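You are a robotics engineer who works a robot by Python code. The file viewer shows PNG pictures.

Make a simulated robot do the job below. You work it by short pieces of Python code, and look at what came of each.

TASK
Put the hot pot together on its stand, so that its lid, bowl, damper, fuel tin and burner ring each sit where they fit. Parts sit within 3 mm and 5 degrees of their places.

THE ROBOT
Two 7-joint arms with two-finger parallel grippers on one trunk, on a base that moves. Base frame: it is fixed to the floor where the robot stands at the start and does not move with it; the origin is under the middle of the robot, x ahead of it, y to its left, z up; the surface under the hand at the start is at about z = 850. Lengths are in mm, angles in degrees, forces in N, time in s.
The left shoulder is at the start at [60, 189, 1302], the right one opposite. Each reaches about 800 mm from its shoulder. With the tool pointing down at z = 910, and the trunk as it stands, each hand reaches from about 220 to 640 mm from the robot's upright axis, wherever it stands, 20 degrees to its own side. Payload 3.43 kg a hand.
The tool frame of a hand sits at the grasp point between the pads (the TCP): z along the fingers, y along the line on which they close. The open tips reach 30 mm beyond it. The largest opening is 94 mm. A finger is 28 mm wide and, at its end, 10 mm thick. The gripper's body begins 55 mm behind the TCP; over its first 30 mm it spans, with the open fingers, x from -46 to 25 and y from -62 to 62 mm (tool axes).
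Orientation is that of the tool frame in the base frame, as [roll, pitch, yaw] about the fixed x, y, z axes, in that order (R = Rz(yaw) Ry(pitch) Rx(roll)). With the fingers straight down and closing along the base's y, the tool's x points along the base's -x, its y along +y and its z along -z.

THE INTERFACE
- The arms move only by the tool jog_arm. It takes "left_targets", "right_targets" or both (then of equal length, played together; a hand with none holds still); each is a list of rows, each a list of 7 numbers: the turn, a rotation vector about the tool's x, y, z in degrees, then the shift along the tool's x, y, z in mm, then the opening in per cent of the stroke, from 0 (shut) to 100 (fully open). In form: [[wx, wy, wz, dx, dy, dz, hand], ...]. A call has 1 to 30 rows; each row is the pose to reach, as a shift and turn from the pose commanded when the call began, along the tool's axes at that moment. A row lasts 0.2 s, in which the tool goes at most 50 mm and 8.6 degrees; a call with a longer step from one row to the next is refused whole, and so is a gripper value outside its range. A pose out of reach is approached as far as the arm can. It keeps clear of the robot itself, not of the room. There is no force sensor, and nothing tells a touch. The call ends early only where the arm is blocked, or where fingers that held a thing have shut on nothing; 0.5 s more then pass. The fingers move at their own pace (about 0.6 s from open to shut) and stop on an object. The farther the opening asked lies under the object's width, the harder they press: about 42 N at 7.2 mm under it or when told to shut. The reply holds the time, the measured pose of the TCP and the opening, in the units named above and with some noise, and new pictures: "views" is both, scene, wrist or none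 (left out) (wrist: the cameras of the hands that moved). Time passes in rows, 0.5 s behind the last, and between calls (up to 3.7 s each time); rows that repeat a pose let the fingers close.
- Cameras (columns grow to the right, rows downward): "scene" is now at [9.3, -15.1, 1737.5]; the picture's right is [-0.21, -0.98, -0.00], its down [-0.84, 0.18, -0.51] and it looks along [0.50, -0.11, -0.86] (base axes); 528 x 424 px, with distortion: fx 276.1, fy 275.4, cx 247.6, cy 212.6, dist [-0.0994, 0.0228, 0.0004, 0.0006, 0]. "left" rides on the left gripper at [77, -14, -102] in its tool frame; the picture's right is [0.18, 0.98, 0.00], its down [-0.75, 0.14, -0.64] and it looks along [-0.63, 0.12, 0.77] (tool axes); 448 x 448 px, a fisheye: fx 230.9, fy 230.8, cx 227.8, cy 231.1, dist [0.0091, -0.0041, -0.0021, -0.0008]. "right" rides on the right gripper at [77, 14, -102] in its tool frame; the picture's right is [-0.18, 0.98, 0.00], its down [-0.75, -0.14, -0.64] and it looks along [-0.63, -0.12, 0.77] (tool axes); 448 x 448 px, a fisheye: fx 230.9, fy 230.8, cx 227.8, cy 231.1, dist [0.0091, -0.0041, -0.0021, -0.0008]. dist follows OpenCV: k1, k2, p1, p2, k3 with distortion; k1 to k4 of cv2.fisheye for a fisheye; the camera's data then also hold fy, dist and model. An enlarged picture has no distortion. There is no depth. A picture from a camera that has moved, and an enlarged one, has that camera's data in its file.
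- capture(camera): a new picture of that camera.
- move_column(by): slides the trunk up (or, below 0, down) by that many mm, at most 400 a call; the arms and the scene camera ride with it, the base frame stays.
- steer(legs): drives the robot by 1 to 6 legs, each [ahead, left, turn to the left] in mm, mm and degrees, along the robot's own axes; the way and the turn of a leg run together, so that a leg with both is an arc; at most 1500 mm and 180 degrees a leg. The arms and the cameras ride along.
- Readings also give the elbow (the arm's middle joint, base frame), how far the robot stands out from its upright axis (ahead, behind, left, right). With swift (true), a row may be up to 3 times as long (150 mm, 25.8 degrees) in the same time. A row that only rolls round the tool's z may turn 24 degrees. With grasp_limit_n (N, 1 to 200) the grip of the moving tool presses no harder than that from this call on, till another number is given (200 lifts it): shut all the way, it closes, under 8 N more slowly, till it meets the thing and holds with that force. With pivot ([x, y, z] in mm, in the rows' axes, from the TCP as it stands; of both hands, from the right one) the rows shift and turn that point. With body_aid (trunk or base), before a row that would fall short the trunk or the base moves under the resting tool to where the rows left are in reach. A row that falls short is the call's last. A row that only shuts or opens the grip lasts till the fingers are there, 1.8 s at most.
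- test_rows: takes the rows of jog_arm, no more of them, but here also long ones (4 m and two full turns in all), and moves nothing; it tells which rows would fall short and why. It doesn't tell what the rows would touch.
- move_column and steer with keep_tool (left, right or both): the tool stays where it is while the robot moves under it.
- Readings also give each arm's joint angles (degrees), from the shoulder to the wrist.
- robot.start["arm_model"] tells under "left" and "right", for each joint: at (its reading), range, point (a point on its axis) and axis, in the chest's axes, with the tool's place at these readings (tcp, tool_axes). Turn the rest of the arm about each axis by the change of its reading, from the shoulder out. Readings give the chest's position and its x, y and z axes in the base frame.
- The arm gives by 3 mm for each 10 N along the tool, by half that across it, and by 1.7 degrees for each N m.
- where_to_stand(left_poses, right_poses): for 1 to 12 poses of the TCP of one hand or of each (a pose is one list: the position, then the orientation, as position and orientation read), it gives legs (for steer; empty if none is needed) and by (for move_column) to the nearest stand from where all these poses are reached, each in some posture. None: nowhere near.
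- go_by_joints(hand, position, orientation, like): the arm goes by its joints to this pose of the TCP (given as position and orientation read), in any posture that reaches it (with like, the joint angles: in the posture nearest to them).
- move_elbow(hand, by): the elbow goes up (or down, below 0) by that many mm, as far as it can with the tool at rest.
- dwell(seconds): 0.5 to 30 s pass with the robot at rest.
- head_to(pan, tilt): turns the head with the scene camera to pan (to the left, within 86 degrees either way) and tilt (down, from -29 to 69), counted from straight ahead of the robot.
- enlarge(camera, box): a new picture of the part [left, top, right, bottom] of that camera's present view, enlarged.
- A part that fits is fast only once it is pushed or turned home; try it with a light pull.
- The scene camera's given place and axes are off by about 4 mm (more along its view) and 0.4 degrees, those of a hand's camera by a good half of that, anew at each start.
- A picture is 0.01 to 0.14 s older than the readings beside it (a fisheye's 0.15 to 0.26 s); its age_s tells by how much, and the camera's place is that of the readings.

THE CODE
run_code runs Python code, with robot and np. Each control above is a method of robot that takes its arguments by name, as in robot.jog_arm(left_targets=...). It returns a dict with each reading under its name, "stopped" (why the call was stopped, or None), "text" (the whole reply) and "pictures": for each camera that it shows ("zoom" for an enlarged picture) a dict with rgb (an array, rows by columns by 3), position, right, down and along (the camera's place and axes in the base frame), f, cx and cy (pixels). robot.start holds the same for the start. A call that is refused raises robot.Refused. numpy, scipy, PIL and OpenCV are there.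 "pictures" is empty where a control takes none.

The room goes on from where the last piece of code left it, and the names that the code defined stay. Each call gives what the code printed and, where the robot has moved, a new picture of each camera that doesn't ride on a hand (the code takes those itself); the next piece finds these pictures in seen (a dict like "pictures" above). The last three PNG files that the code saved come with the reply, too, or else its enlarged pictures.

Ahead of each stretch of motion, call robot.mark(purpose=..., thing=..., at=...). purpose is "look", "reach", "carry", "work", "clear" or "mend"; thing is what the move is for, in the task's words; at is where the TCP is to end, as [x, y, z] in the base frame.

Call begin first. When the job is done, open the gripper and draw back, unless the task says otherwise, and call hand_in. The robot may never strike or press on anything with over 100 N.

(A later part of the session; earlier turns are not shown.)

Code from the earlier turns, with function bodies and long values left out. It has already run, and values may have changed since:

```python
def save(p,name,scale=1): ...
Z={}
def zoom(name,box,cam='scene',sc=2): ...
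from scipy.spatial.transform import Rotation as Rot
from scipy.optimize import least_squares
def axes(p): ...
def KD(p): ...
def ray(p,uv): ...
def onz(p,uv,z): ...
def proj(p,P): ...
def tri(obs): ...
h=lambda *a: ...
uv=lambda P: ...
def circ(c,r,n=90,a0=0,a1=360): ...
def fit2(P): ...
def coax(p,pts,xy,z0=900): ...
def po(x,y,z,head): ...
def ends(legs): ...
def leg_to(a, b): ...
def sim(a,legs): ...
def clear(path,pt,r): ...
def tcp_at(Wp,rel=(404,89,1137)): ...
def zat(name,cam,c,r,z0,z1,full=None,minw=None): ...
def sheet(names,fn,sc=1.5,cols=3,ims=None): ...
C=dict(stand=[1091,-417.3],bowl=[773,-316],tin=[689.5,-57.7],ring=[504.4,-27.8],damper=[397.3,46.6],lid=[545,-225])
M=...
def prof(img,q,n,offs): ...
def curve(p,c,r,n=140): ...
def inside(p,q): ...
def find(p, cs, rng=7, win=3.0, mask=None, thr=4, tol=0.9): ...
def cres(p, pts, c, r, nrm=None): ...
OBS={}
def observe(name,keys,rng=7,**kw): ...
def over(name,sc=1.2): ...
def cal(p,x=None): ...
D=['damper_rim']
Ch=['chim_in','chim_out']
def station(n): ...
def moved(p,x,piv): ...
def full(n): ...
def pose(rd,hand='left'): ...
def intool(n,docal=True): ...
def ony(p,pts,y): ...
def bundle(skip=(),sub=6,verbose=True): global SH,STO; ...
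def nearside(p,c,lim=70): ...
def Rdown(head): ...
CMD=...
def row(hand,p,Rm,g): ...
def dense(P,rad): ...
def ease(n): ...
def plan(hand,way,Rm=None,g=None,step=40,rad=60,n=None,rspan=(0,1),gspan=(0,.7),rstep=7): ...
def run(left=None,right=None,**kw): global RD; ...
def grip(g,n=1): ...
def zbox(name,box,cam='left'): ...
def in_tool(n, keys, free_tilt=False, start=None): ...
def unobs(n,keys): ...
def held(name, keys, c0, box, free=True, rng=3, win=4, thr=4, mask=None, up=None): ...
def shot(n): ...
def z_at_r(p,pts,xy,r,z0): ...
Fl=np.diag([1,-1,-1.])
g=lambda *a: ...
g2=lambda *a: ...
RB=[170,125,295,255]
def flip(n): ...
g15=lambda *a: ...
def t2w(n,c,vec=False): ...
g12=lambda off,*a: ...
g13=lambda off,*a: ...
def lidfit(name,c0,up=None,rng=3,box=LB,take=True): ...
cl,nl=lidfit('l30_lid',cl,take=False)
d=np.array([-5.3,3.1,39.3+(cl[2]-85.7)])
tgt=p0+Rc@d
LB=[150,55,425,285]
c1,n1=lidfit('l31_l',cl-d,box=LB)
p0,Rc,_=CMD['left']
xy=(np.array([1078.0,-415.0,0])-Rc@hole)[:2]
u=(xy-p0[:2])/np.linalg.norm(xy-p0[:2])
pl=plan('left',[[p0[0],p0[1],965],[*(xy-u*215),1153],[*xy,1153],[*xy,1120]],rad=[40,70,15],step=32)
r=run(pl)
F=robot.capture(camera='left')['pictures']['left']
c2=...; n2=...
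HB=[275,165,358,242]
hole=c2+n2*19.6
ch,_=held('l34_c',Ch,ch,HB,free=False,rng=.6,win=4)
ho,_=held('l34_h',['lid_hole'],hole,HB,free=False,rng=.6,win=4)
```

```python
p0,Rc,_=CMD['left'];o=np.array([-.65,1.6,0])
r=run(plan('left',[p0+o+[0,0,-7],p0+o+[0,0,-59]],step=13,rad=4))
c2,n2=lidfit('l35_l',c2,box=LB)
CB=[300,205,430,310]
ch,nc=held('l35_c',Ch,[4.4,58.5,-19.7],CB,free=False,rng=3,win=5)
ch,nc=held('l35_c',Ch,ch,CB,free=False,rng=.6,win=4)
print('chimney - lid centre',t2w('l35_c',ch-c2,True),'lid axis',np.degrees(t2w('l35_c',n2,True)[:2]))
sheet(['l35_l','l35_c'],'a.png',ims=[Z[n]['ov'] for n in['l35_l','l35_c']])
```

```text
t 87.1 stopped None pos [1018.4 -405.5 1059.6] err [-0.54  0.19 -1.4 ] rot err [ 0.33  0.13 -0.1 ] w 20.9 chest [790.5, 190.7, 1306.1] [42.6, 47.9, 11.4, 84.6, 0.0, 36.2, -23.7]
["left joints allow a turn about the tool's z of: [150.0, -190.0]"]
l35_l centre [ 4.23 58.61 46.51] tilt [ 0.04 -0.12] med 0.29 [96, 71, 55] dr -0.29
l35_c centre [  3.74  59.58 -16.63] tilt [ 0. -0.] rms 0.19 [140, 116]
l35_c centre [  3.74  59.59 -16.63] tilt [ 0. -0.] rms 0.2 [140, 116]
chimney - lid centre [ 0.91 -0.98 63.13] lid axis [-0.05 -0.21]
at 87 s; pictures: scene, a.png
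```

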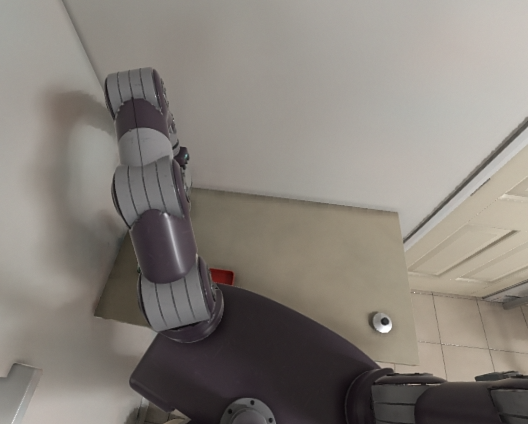

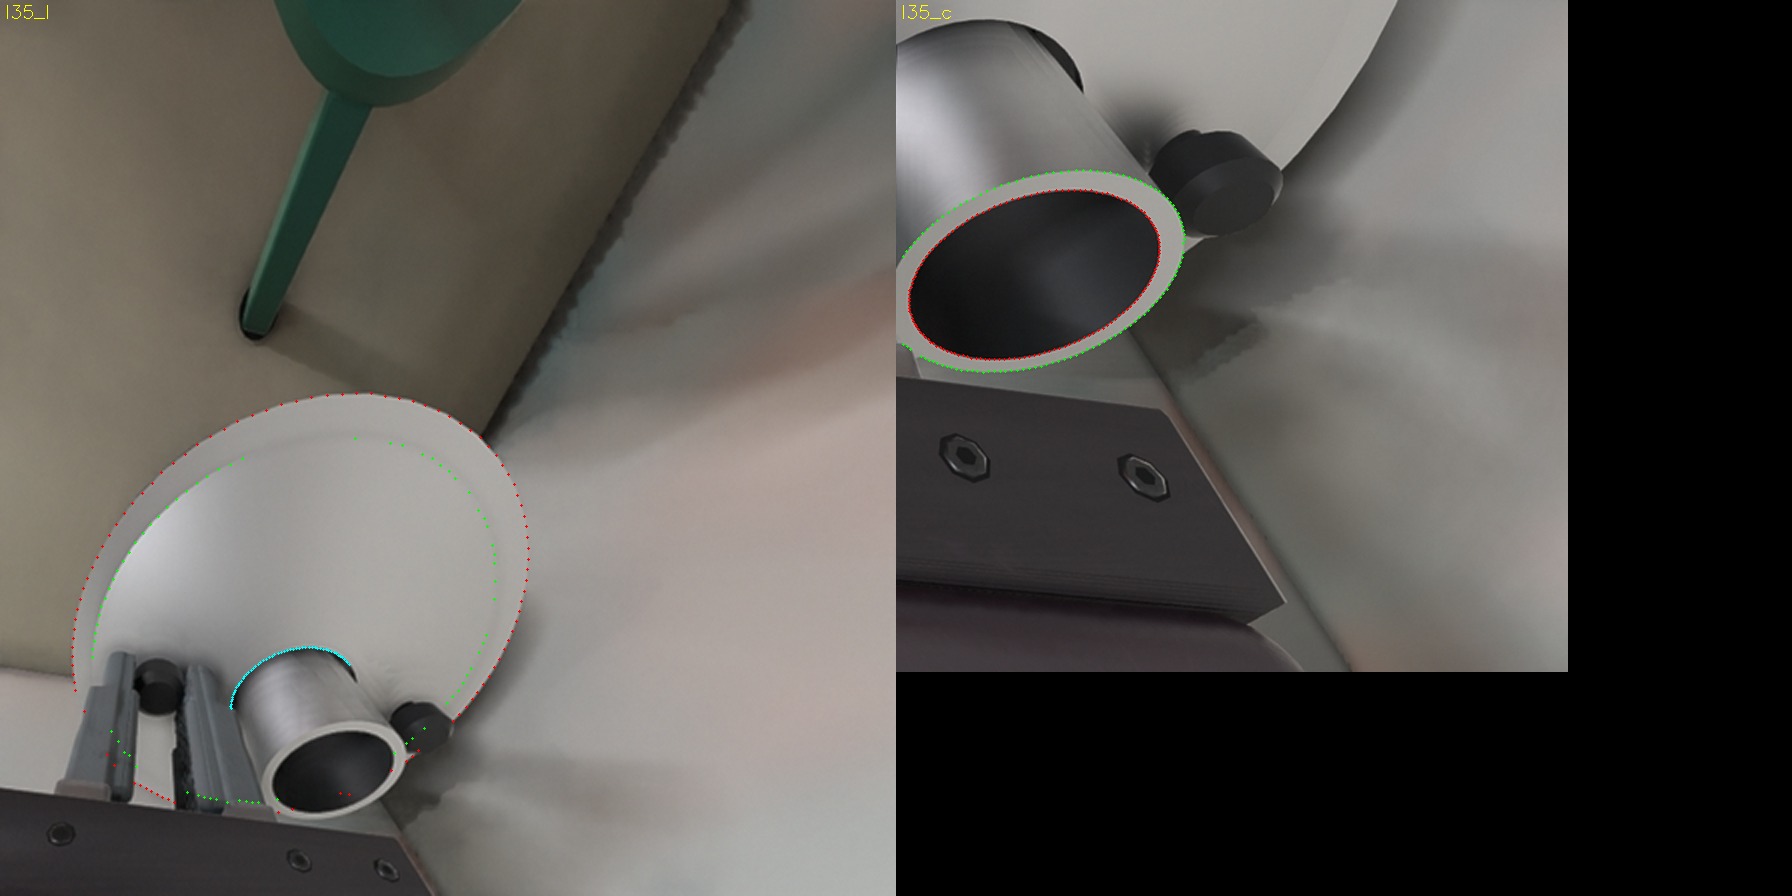

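```python
p0,Rc,_=CMD['left'];o=np.array([.8,-.9,0])
r=run(plan('left',[p0+o+[0,0,-5],p0+o+[0,0,-18.3]],step=5,rad=3))
c2,n2=lidfit('l36_l',c2,box=LB)
CB=[305,225,440,330]
ch,nc=held('l36_c',Ch,[4.3,58.6,-32.7],CB,free=False,rng=3,win=6)
ch,nc=held('l36_c',Ch,ch,CB,free=False,rng=.6,win=4)
print('chimney - lid centre',t2w('l36_c',ch-c2,True),'lid axis',np.degrees(t2w('l36_c',n2,True)[:2]),t2w('l36_c',ch))
sheet(['l36_l','l36_c'],'a.png',ims=[Z[n]['ov'] for n in['l36_l','l36_c']])
```

```text
t 88.3 stopped None pos [1019.8 -404.9 1045. ] err [0.06 1.69 2.3 ] rot err [ 0.22  0.06 -0.1 ] w 20.9 chest [790.7, 191.4, 1305.7] [42.6, 50.0, 11.9, 83.3, -0.1, 35.0, -23.8]
["left joints allow a turn about the tool's z of: [150.0, -190.0]"]
l36_l centre [ 4.35 58.44 46.57] tilt [ 0.03 -0.2 ] med 0.34 [92, 81, 54] dr -0.42
l36_c centre [  4.51  59.13 -33.15] tilt [0. 0.] rms 0.2 [91, 84]
l36_c centre [  4.51  59.12 -33.16] tilt [0. 0.] rms 0.2 [91, 84]
chimney - lid centre [ 0.66 -0.25 79.73] lid axis [-0.22 -0.13] [1077.87 -413.55 1078.6 ]
at 88 s; pictures: scene, a.png
```

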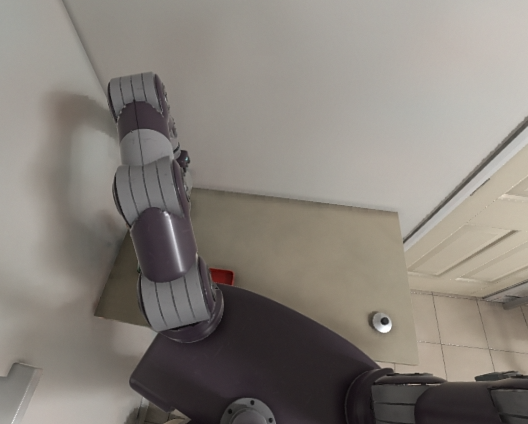

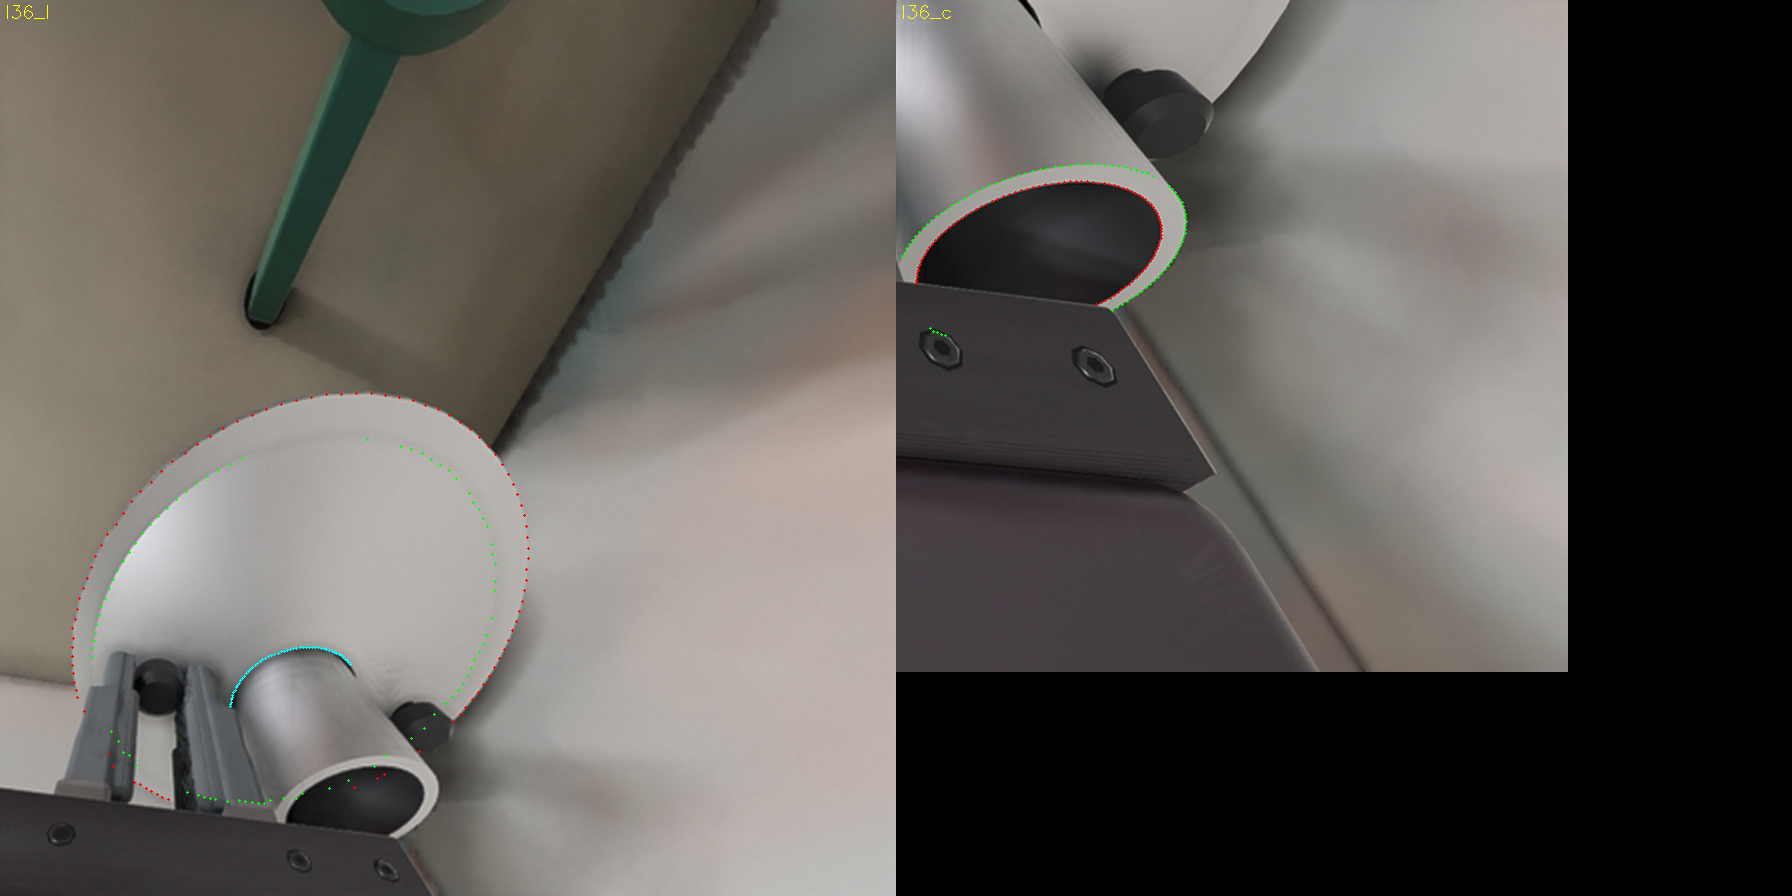

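```python
p0,Rc,_=CMD['left']
robot.mark(purpose='clear',thing='lid',at=[1019,-406,1090])
r=run([(p0+[0,0,3],Rc,0),(p0+[0,0,3],Rc,30)])
assert r['left_grip_width']>25
robot.mark(purpose='reach',thing='damper',at=[396,45,906])
pl=plan('left',[[p0[0],p0[1],1105],[*C['damper'],1000],[*C['damper'],945]],g=42,gspan=(.2,.8),rad=[30,45],step=42);print(len(pl),[x[0].round().tolist() for x in pl[:8]])
r=run(pl)
F=robot.capture(camera='left')['pictures']['left'];save(F,'a.png',1.5)
zat('l37_damper','left',C['damper'],33,855,890,F);zat('s37_stand','scene',C['stand'],104,880,1060)
observe('l37_damper',D,4,win=4);print(in_tool('l37_damper',D))
sheet(['l37_damper'],'b.png',ims=[over('l37_damper',2)]);save(Z['s37_stand'],'c.png',2)
```

```text
t 89.0 stopped None pos [1017.6 -405.9 1043.8] err [-2.14  0.69 -1.9 ] rot err [ 0.31  0.04 -0.1 ] w 27.8 chest [791.0, 190.9, 1304.7] [42.6, 49.9, 11.9, 83.4, -0.2, 34.9, -23.7]
["left joints allow a turn about the tool's z of: [150.0, -190.0]"]
28 [[1020.0, -407.0, 1052.0], [1020.0, -407.0, 1064.0], [1020.0, -406.0, 1080.0], [1012.0, -401.0, 1098.0], [992.0, -386.0, 1100.0], [967.0, -369.0, 1096.0], [939.0, -348.0, 1091.0], [906.0, -324.0, 1086.0]]
t 95.7 stopped None pos [397.3  48.4 945.5] err [1.44 3.52 0.5 ] rot err [0.04 0.2  0.1 ] w 40.0 chest [787.6, 194.2, 1308.1] [-59.6, 77.1, 6.2, 54.5, 0.1, 41.8, 78.5]
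["left joints allow a turn about the tool's z of: [250.0, -90.0]"]
l37_damper damper_rim 125 [-0.59 -2.41 29.6 ]
(array([-3.81,  1.29, 81.22]), array([-0., -0., -1.]), np.float64(0.23686577908113962))
at 96 s; pictures: scene, a.png, b.png, c.png
```

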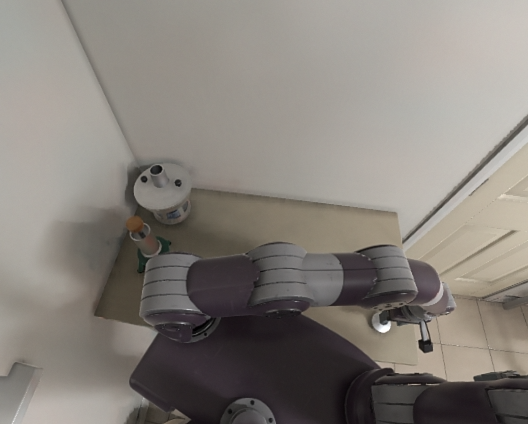

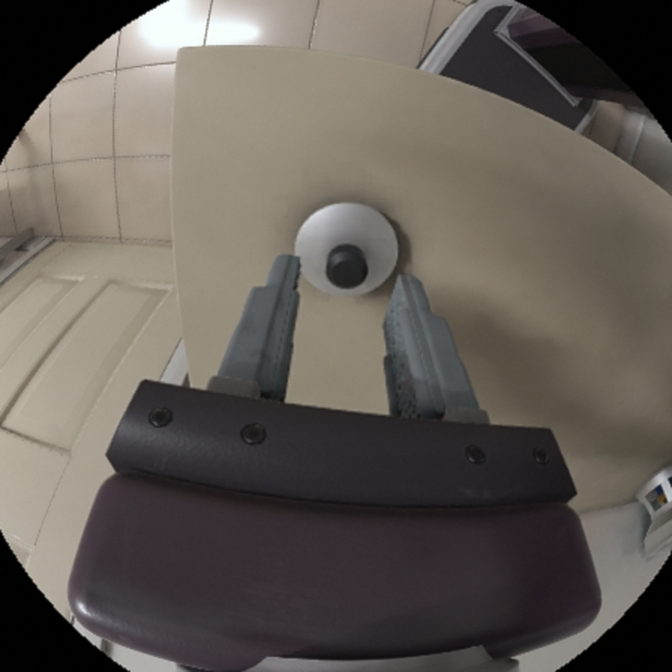

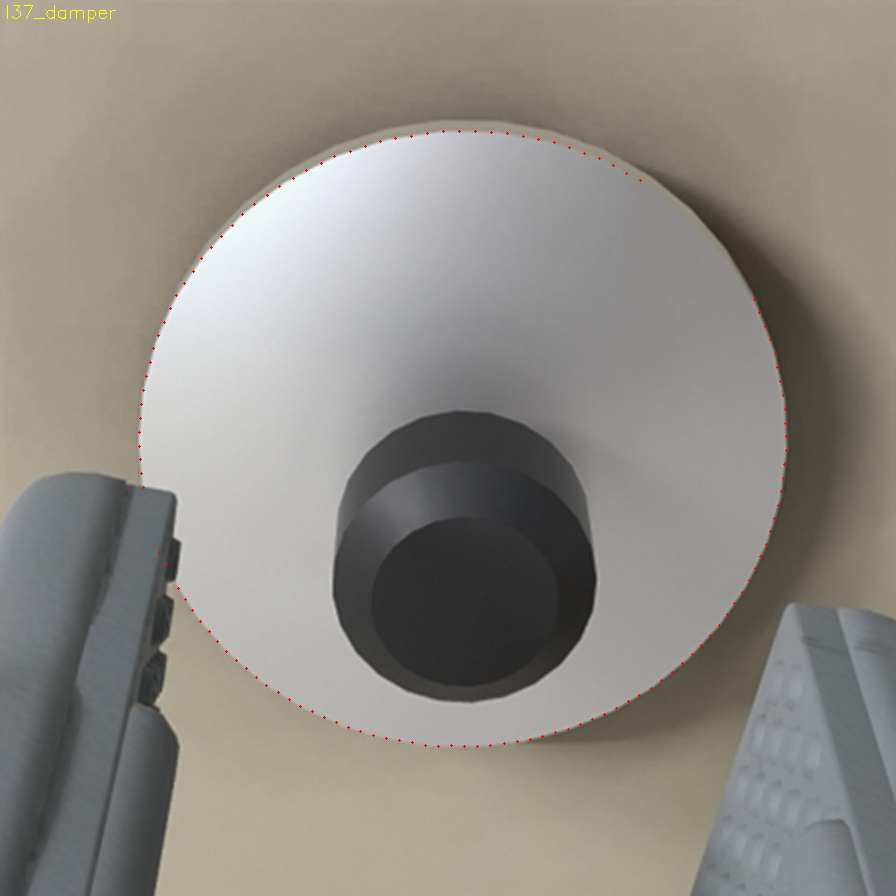

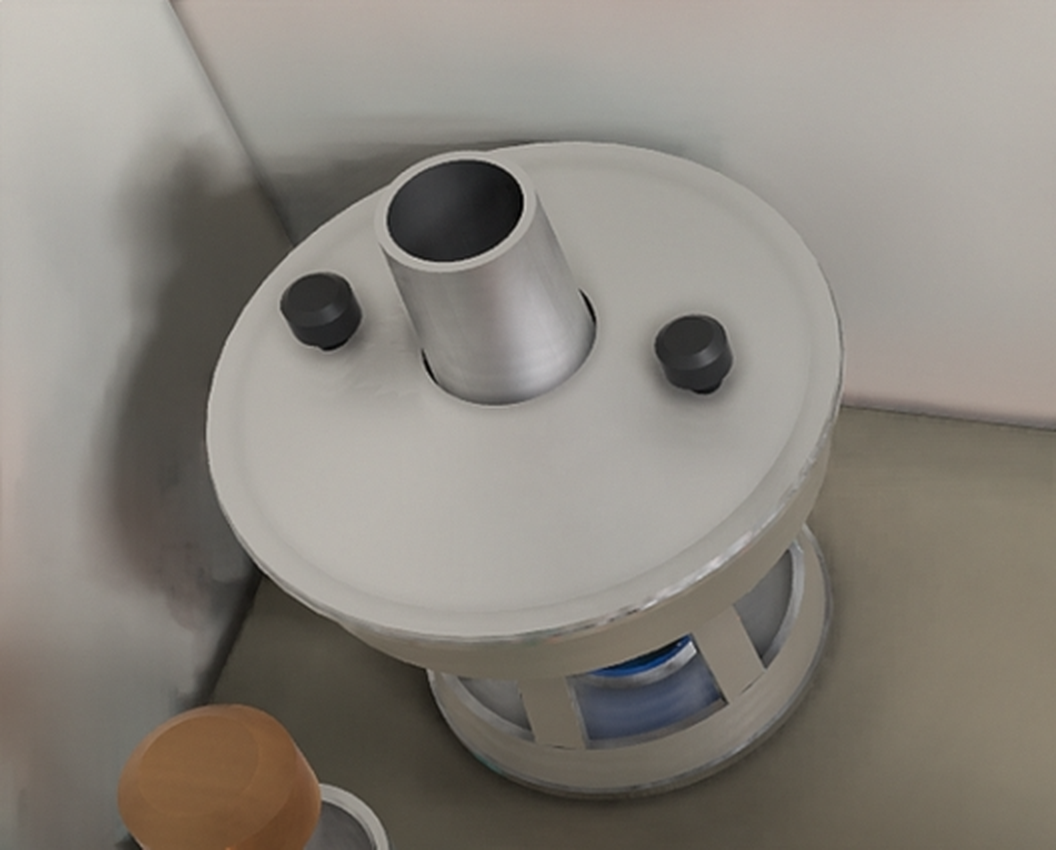

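```python
cd,nd,_=in_tool('l37_damper',D);q=flip('l37_damper');xy=(Fl@(cd+nd*24))[:2]
a,_=coax(q,h([371,598],[400,541],[470,517],[530,540],[558,600],[530,662],[463,686],[398,662]),xy,-55)
b_,_=coax(q,h([333,585],[355,512],[415,470],[470,461],[530,480],[596,578],[565,660],[500,697],[460,702],[385,678]),xy,-55);print(a,b_,cd)
M['damper_knob']=('damper',M['damper_rim'][1]+cd[2]+b_[0],b_[1]);DK=['damper_rim','damper_knob']
assert 50<-a[0]<59
p0,Rc,_=CMD['left'];d=np.array([cd[0]-2,cd[1]+1.1,-a[0]-13.5]);tgt=p0+Rc@d
pl=plan('left',[p0+Rc@[d[0],d[1],15],tgt],step=14,rad=8)
r=run(pl+[(tgt,Rc,42),(tgt,Rc,0)])
c1,n1=held('l38_d',DK,cd-d,RB)
robot.mark(purpose='carry',thing='damper',at=[1078,-416,1122])
r=run(plan('left',[tgt+[0,0,16]],step=9))
c2,n2=held('l39_d',DK,c1,RB)
sheet(['l38_d','l39_d'],'a.png',ims=[Z[n]['ov'] for n in['l38_d','l39_d']])
```

```text
[-55.09   7.7 ] [-58.12  10.99] [-3.81  1.29 81.22]
t 97.6 stopped None pos [396.8  41.  902.4] err [-0.22  2.29 -1.01] rot err [-0.02 -0.1   0.2 ] w 20.4 chest [787.6, 194.1, 1308.1] [-58.9, 85.1, 5.1, 48.0, 0.1, 41.6, 77.8]
["left joints allow a turn about the tool's z of: [250.0, -90.0]"]
l38_d centre [ 3.17 -1.17 38.95] tilt [0.03 0.3 ] rms 0.27 [92, 103]
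t 98.3 stopped None pos [397.5  40.7 918.1] err [ 0.48  1.99 -1.31] rot err [0.  0.  0.2] w 20.4 chest [787.7, 194.1, 1308.1] [-58.9, 81.5, 6.0, 51.0, 0.1, 41.2, 77.8]
["left joints allow a turn about the tool's z of: [250.0, -90.0]"]
l39_d centre [ 3.18 -1.16 38.96] tilt [-0.   0.3] rms 0.28 [93, 100]
at 98 s; pictures: scene, a.png
```

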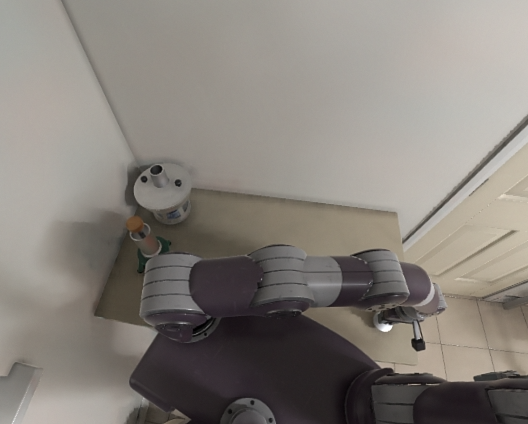

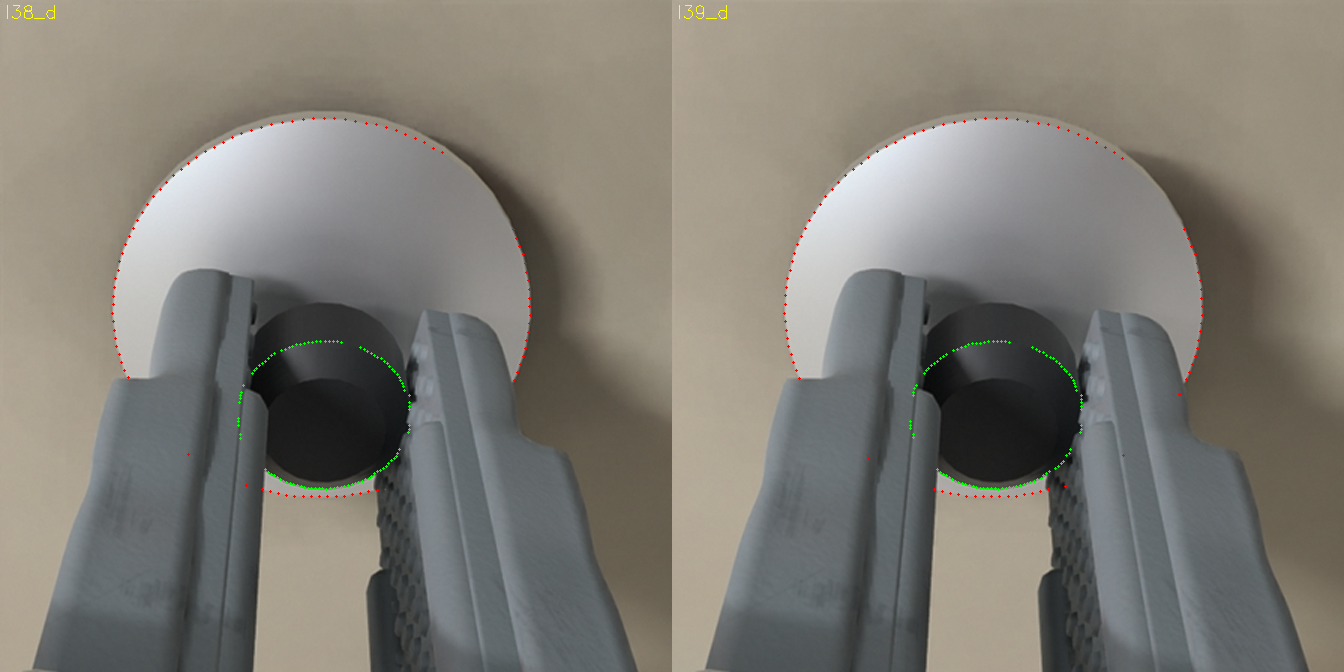

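```python
p0,Rc,_=CMD['left'];xy=(np.array([1078.3,-414.5,0])-Rc@c2)[:2];u=(xy-p0[:2])/np.linalg.norm(xy-p0[:2]);print(xy)
pl=plan('left',[[p0[0],p0[1],955],[*(xy-u*130),1170],[*xy,1170]],rad=[35,90],step=42);print(len(pl))
t=robot.test_rows(left_targets=[row('left',*x) for x in pl])['text'];print(t);assert 'every row' in t
r=run(pl)
F=robot.capture(camera='left')['pictures']['left'];save(F,'a.png',1.5)
if r['stopped'] is None:
    c2,n2=held('l40_d',DK,c2,RB)
    cl,nl=lidfit('l40_l',[3,-1.2,170],box=[135,35,320,215])
    zbox('l40_c',[190,105,270,185])
    sheet(['l40_l','l40_c'],'b.png',ims=[Z['l40_l']['ov'],over('l40_c',2)])
```

```text
[1078.79 -417.85]
28
every row is in reach
t 104.4 stopped None pos [1079.3 -416.7 1167.9] err [ 0.51  1.15 -2.1 ] rot err [ 0.1  -0.02  0.2 ] w 20.4 chest [792.2, 191.3, 1308.8] [49.3, 41.1, 8.7, 76.4, 0.1, 53.8, -30.5]
["left joints allow a turn about the tool's z of: [140.0, -200.0]"]
l40_d centre [ 3.05 -1.14 39.04] tilt [-0.    0.23] rms 0.32 [83, 82]
l40_l centre [  3.76  -1.92 168.08] tilt [ 0.3  -0.19] med 0.23 [119, 99, 53] dr 0.15
at 104 s; pictures: scene, a.png, b.png
```

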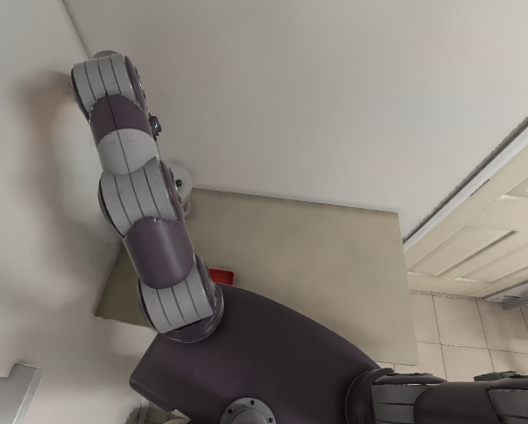

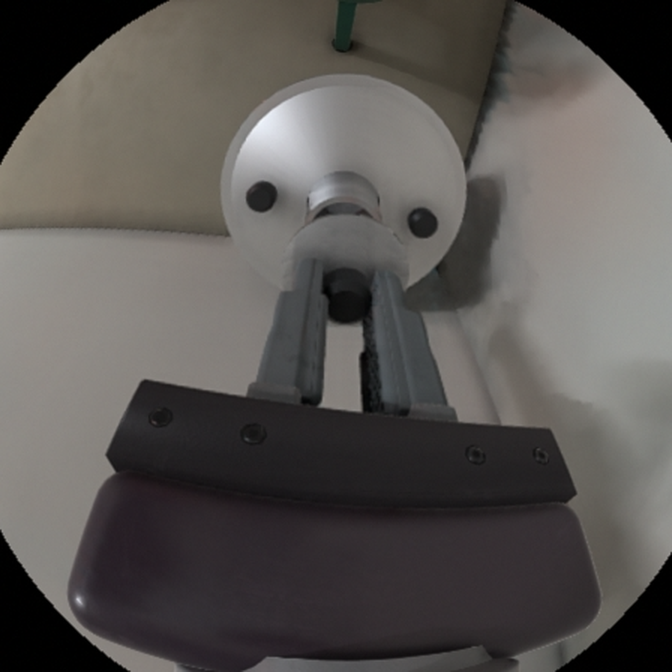

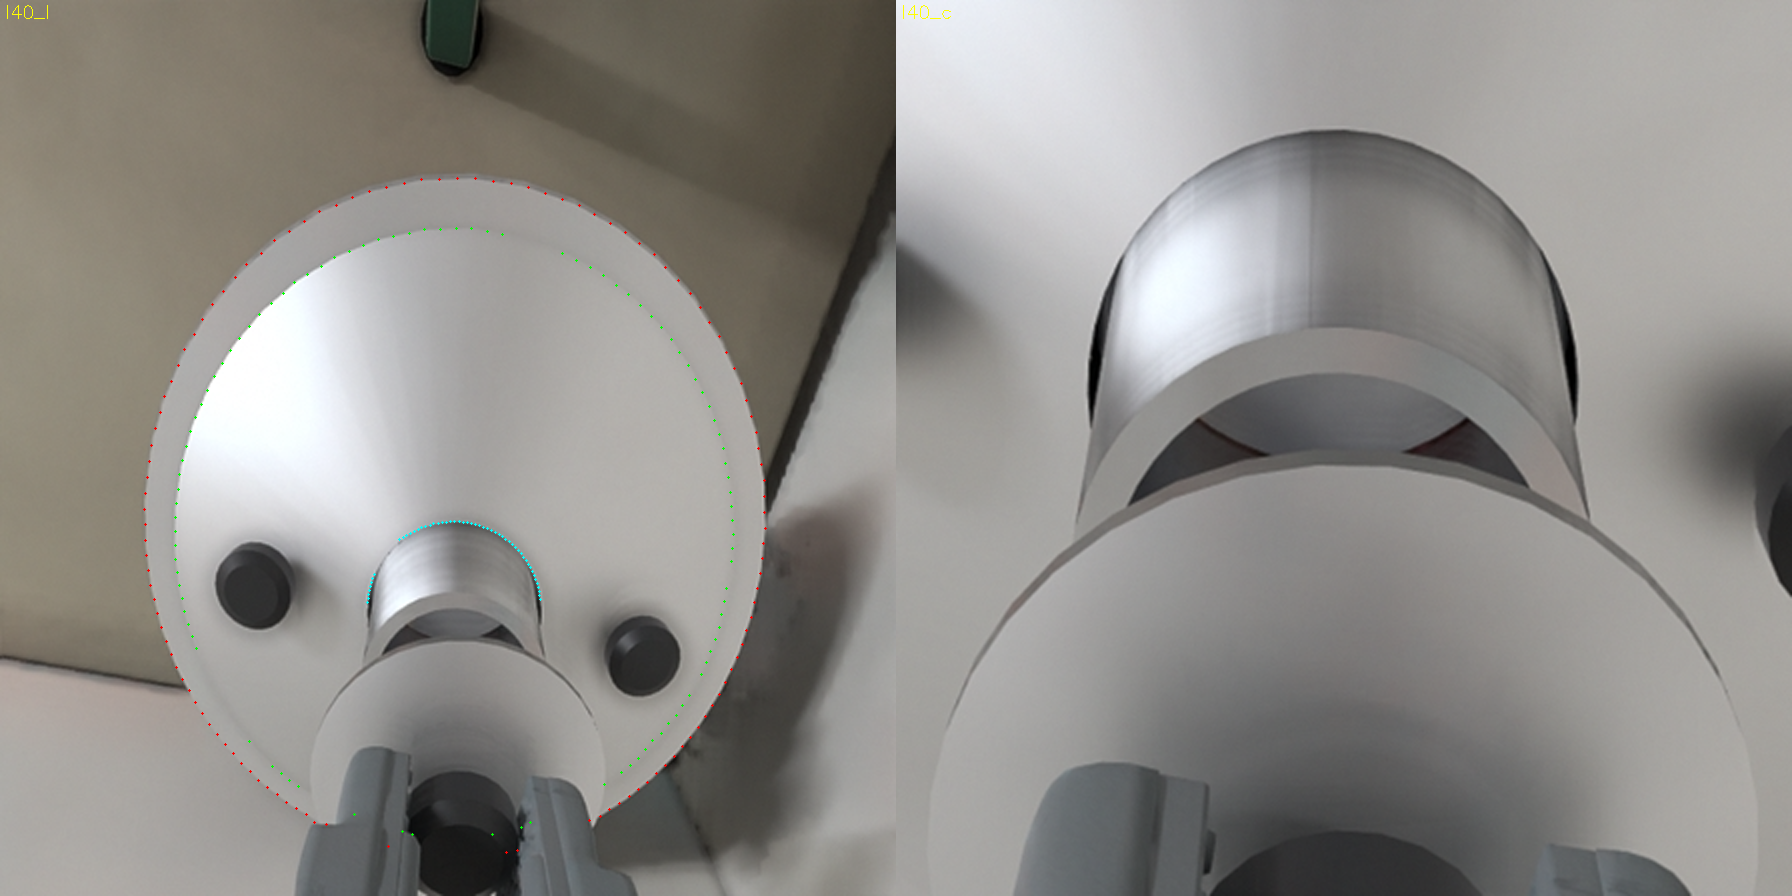

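```python
q=flip('l40_c');zc=-(cl[2]-79.3)
Pi=h([233,505],[300,420],[370,383],[440,372],[510,383],[575,419],[634,487]);Po=h([200,478],[280,385],[370,336],[440,327],[520,339],[600,383],[670,465])
s=least_squares(lambda x:np.r_[cres(q,Pi,[*x,zc],M['chim_in'][2]),cres(q,Po,[*x,zc],M['chim_out'][2])],[3,2]);ch=Fl@np.r_[s.x,zc];print(ch,s.fun)
rel=ch-cl;d=ch-(c2+[0,0,12])-[0,0,4];print(d)
p0,Rc,_=CMD['left']
r=run(plan('left',[p0+Rc@d],step=13))
c2,n2=held('l41_d',DK,c2,RB,rng=1)
cl,nl=lidfit('l41_l',cl-d,box=[125,30,330,230])
print('chimney top - plug',cl+rel-(c2+[0,0,12]))
sheet(['l41_l'],'a.png',ims=[Z['l41_l']['ov']])
```

```text
[ 3.88 -1.78 88.78] [-0.4  -0.57 -0.79 -0.97 -1.09 -0.13  0.1   0.83  2.34 -0.03 -0.01 -0.21
  0.95  1.18]
[ 0.83 -0.65 33.75]
t 106.4 stopped None pos [1079.3 -415.9 1135.5] err [ 0.97  1.   -0.75] rot err [ 0.1  -0.02  0.2 ] w 20.4 chest [792.0, 191.5, 1308.8] [49.4, 43.3, 10.6, 76.7, 0.1, 49.4, -30.5]
["left joints allow a turn about the tool's z of: [140.0, -200.0]"]
l41_d centre [ 3.02 -1.13 39.07] tilt [0.03 0.31] rms 0.31 [93, 83]
l41_l centre [  2.36  -1.38 135.35] tilt [ 0.28 -0.13] med 0.21 [117, 90, 51] dr 0.15
chimney top - plug [-0.54 -0.11  4.97]
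at 106 s; pictures: scene, a.png
```

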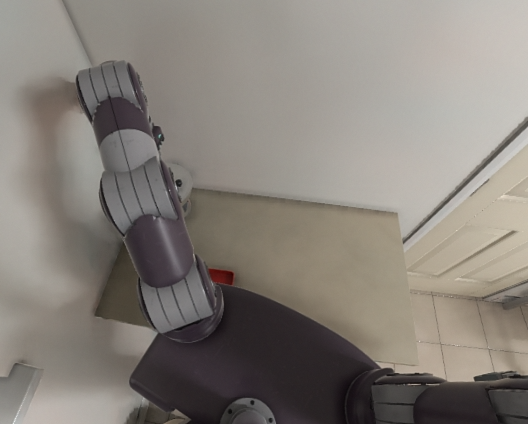

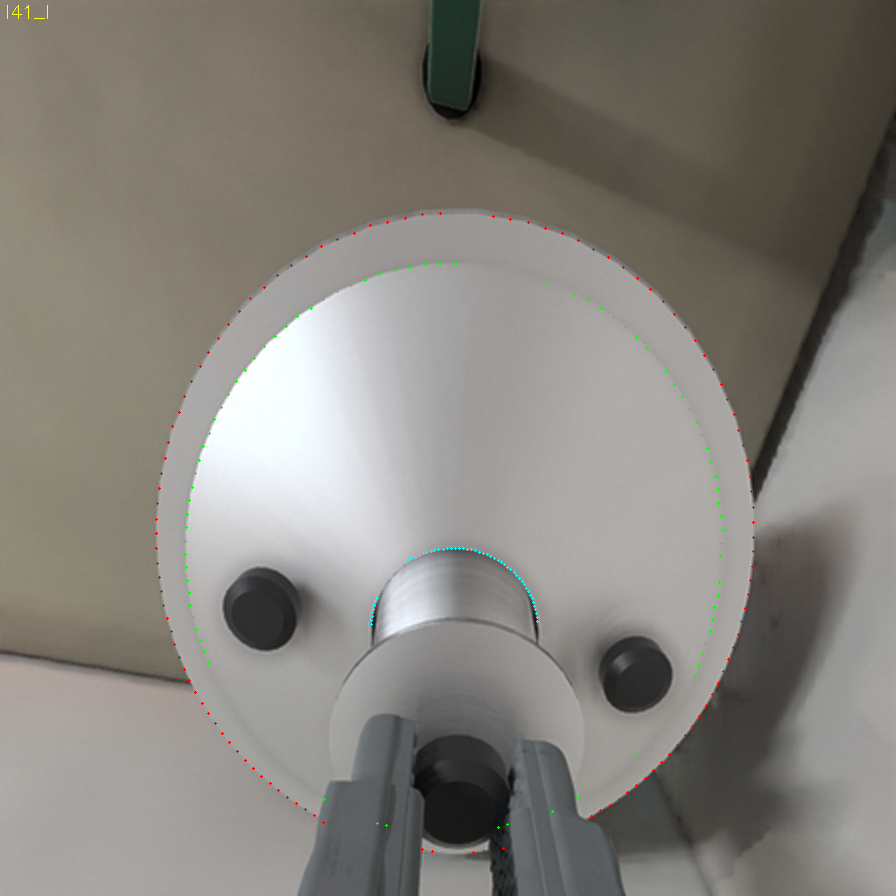

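```python
p0,Rc,_=CMD['left'];tgt=p0+Rc@[-.4,-.1,16.5]
robot.mark(purpose='work',thing='damper',at=tgt.round(1).tolist())
r=run(plan('left',[tgt],step=5))
c2,n2=held('l42_d',DK,c2,RB,rng=1)
cl,nl=lidfit('l42_l',cl-[-.4,-.1,14],box=[120,28,335,235])
print('chimney top - damper rim top',cl+rel-c2)
cc=Fl@c2;print('rim thickness',np.array(z_at_r(flip('l40_c'),h([440,448],[440,464]),cc[:2],29.6,-40))-cc[2])
sheet(['l42_l'],'a.png',ims=[Z['l42_l']['ov']])
```

```text
t 107.8 stopped None pos [1078.5 -415.4 1120.3] err [0.35 1.87 0.55] rot err [-0.04 -0.2   0.1 ] w 20.4 chest [790.7, 191.8, 1309.6] [49.1, 44.5, 11.5, 76.5, -0.1, 47.3, -30.0]
["left joints allow a turn about the tool's z of: [140.0, -200.0]"]
l42_d centre [ 3.01 -1.12 39.05] tilt [0.08 0.18] rms 0.3 [82, 83]
l42_l centre [  2.95  -1.15 121.12] tilt [ 0.15 -0.04] med 0.22 [120, 87, 55] dr 0.13
chimney top - damper rim top [0.06 0.11 2.77]
rim thickness [-3.25 -0.15]
at 108 s; pictures: scene, a.png
```

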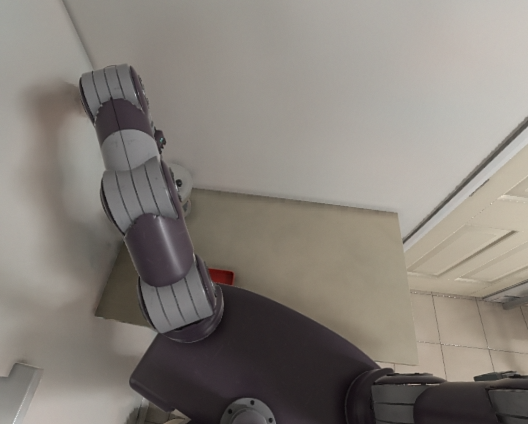

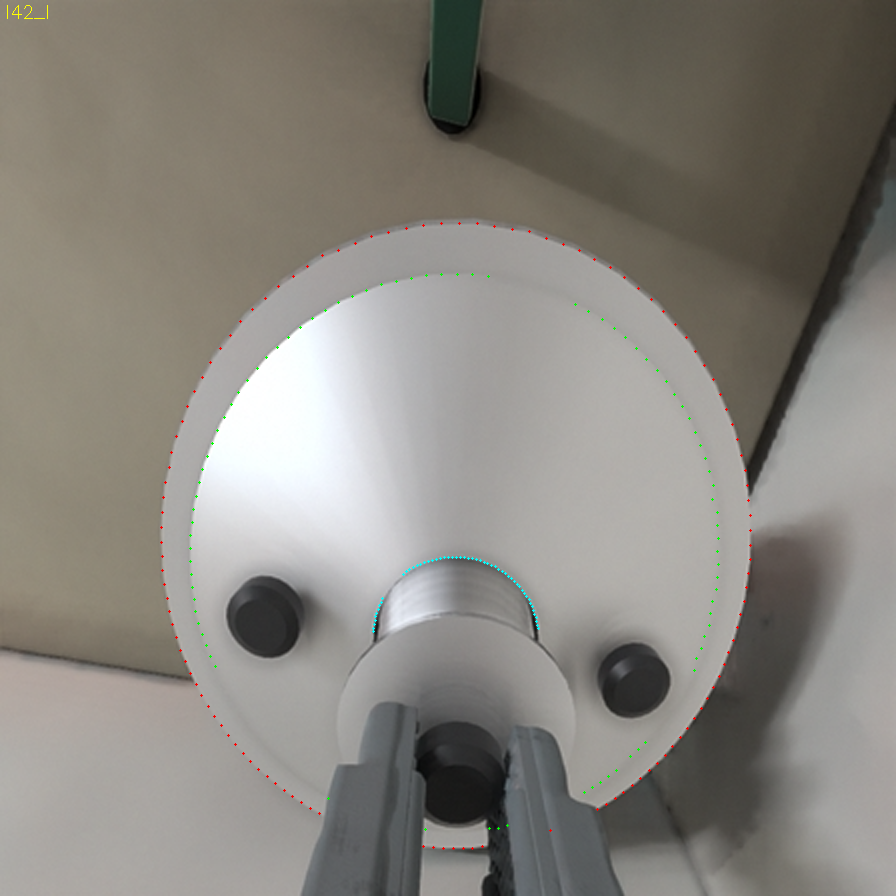

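```python
p0,Rc,_=CMD['left'];END=[660,-90,1060]
robot.mark(purpose='clear',thing='damper',at=END)
r=run([(p0+[0,0,2.5],Rc,0),(p0+[0,0,2.5],Rc,45)])
assert r['left_grip_width']>33
pl=plan('left',[[p0[0],p0[1],1168],[p0[0]-90,p0[1]+70,1168],END],g=100,gspan=(.2,.8),rad=[20,45],step=42);print(len(pl),[x[0].round().tolist() for x in pl[:6]])
r=run(pl)
F=robot.capture(camera='left')['pictures']['left'];save(F,'a.png',1.5)
zat('s43_stand','scene',C['stand'],104,880,1085);zat('l43_stand','left',C['stand'],90,860,1090,F);zat('l43_in','left',C['stand'],60,860,935,F)
save(Z['s43_stand'],'b.png',2);sheet(['l43_stand','l43_in'],'c.png',2)
M['dS']=('bowlS',1081,M['damper_rim'][2]);M['lS']=('bowlS',998.7,M['lid_rim'][2]);M['pS']=('bowlS',856.6,72.5)
observe('s43_stand',['dS'],3);observe('s43_stand',['lS'],2)
```

```text
t 108.4 stopped None pos [1077.5 -415.9 1121.7] err [-0.65  1.37 -0.55] rot err [-0.04 -0.2   0.1 ] w 42.6 chest [790.6, 191.3, 1309.5] [49.1, 44.3, 11.4, 76.7, -0.2, 47.5, -30.0]
["left joints allow a turn about the tool's z of: [140.0, -200.0]"]
19 [[1078.0, -417.0, 1130.0], [1078.0, -417.0, 1145.0], [1073.0, -413.0, 1164.0], [1051.0, -396.0, 1168.0], [1022.0, -374.0, 1168.0], [990.0, -349.0, 1165.0]]
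t 112.7 stopped None pos [ 660.4  -89.2 1059.6] err [ 0.4  0.8 -0.4] rot err [-0.1   0.02 -0.1 ] w 93.9 chest [789.3, 192.6, 1309.6] [-32.4, 20.4, 33.8, 114.2, 0.0, 11.4, 51.2]
["left joints allow a turn about the tool's z of: [220.0, -120.0]"]
s43_stand dS 117 [-0.87  1.08 29.46]
s43_stand lS 77 [-0.19  0.47 99.02]
at 113 s; pictures: scene, a.png, b.png, c.png
```

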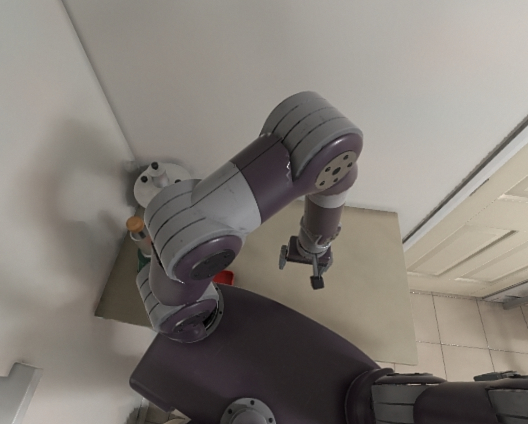

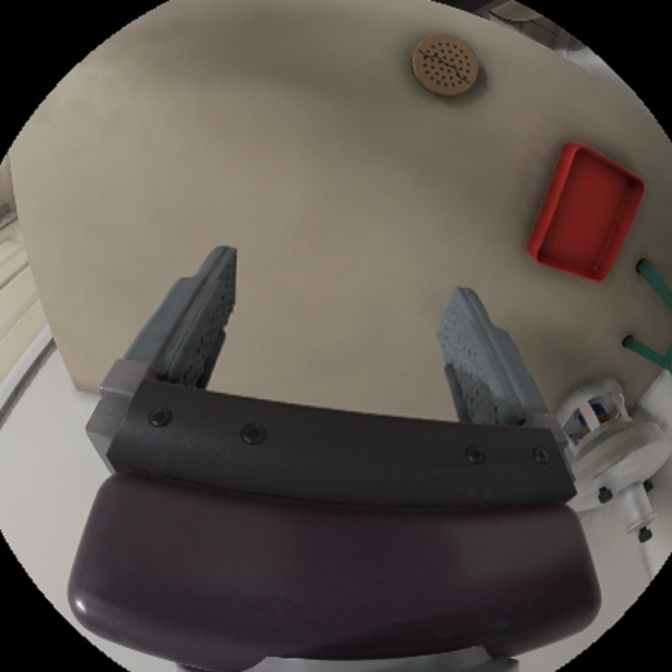

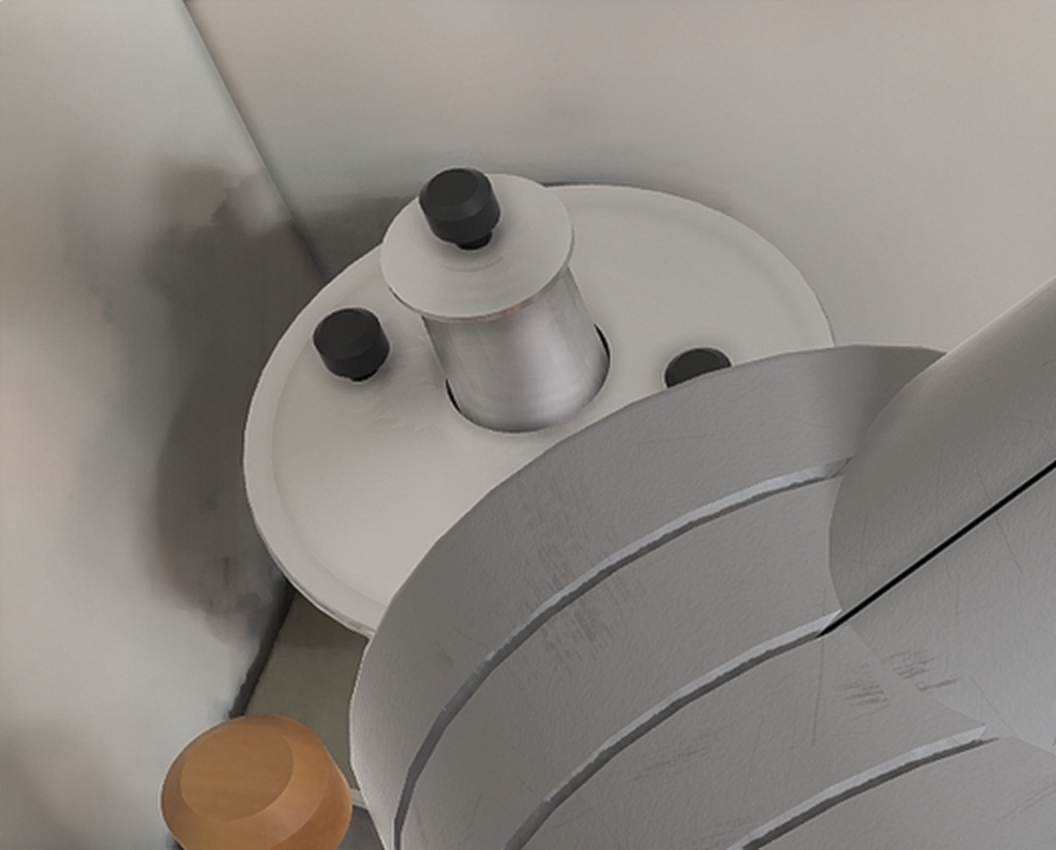

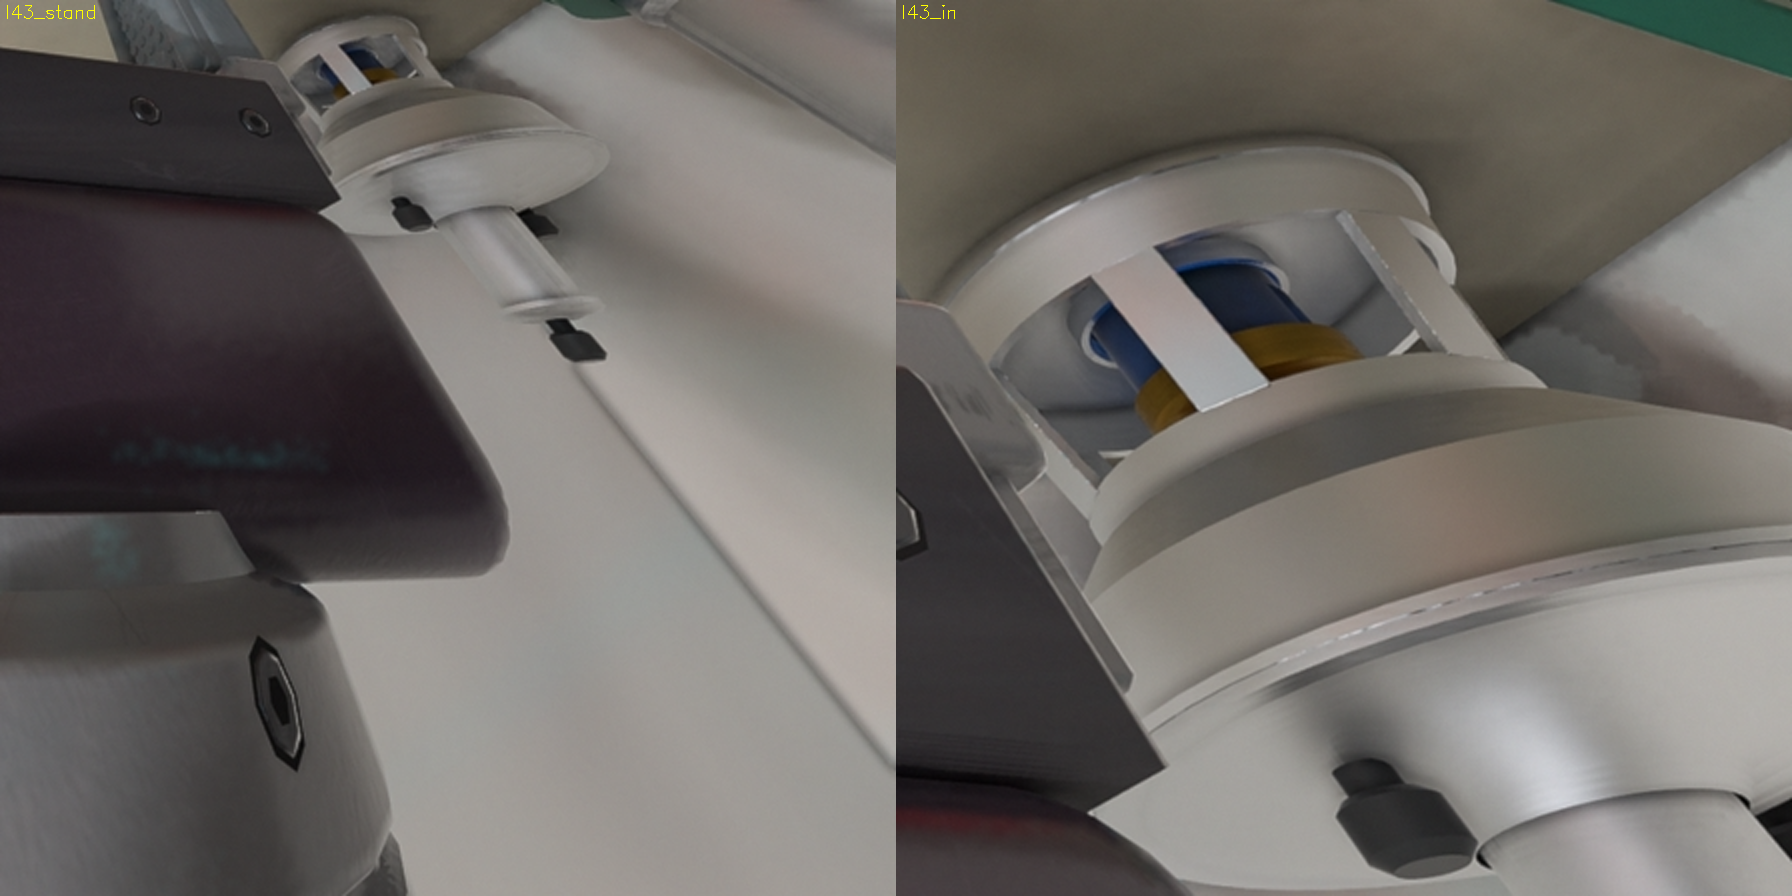

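Request:
hand_in()

```text
Handed in.
```

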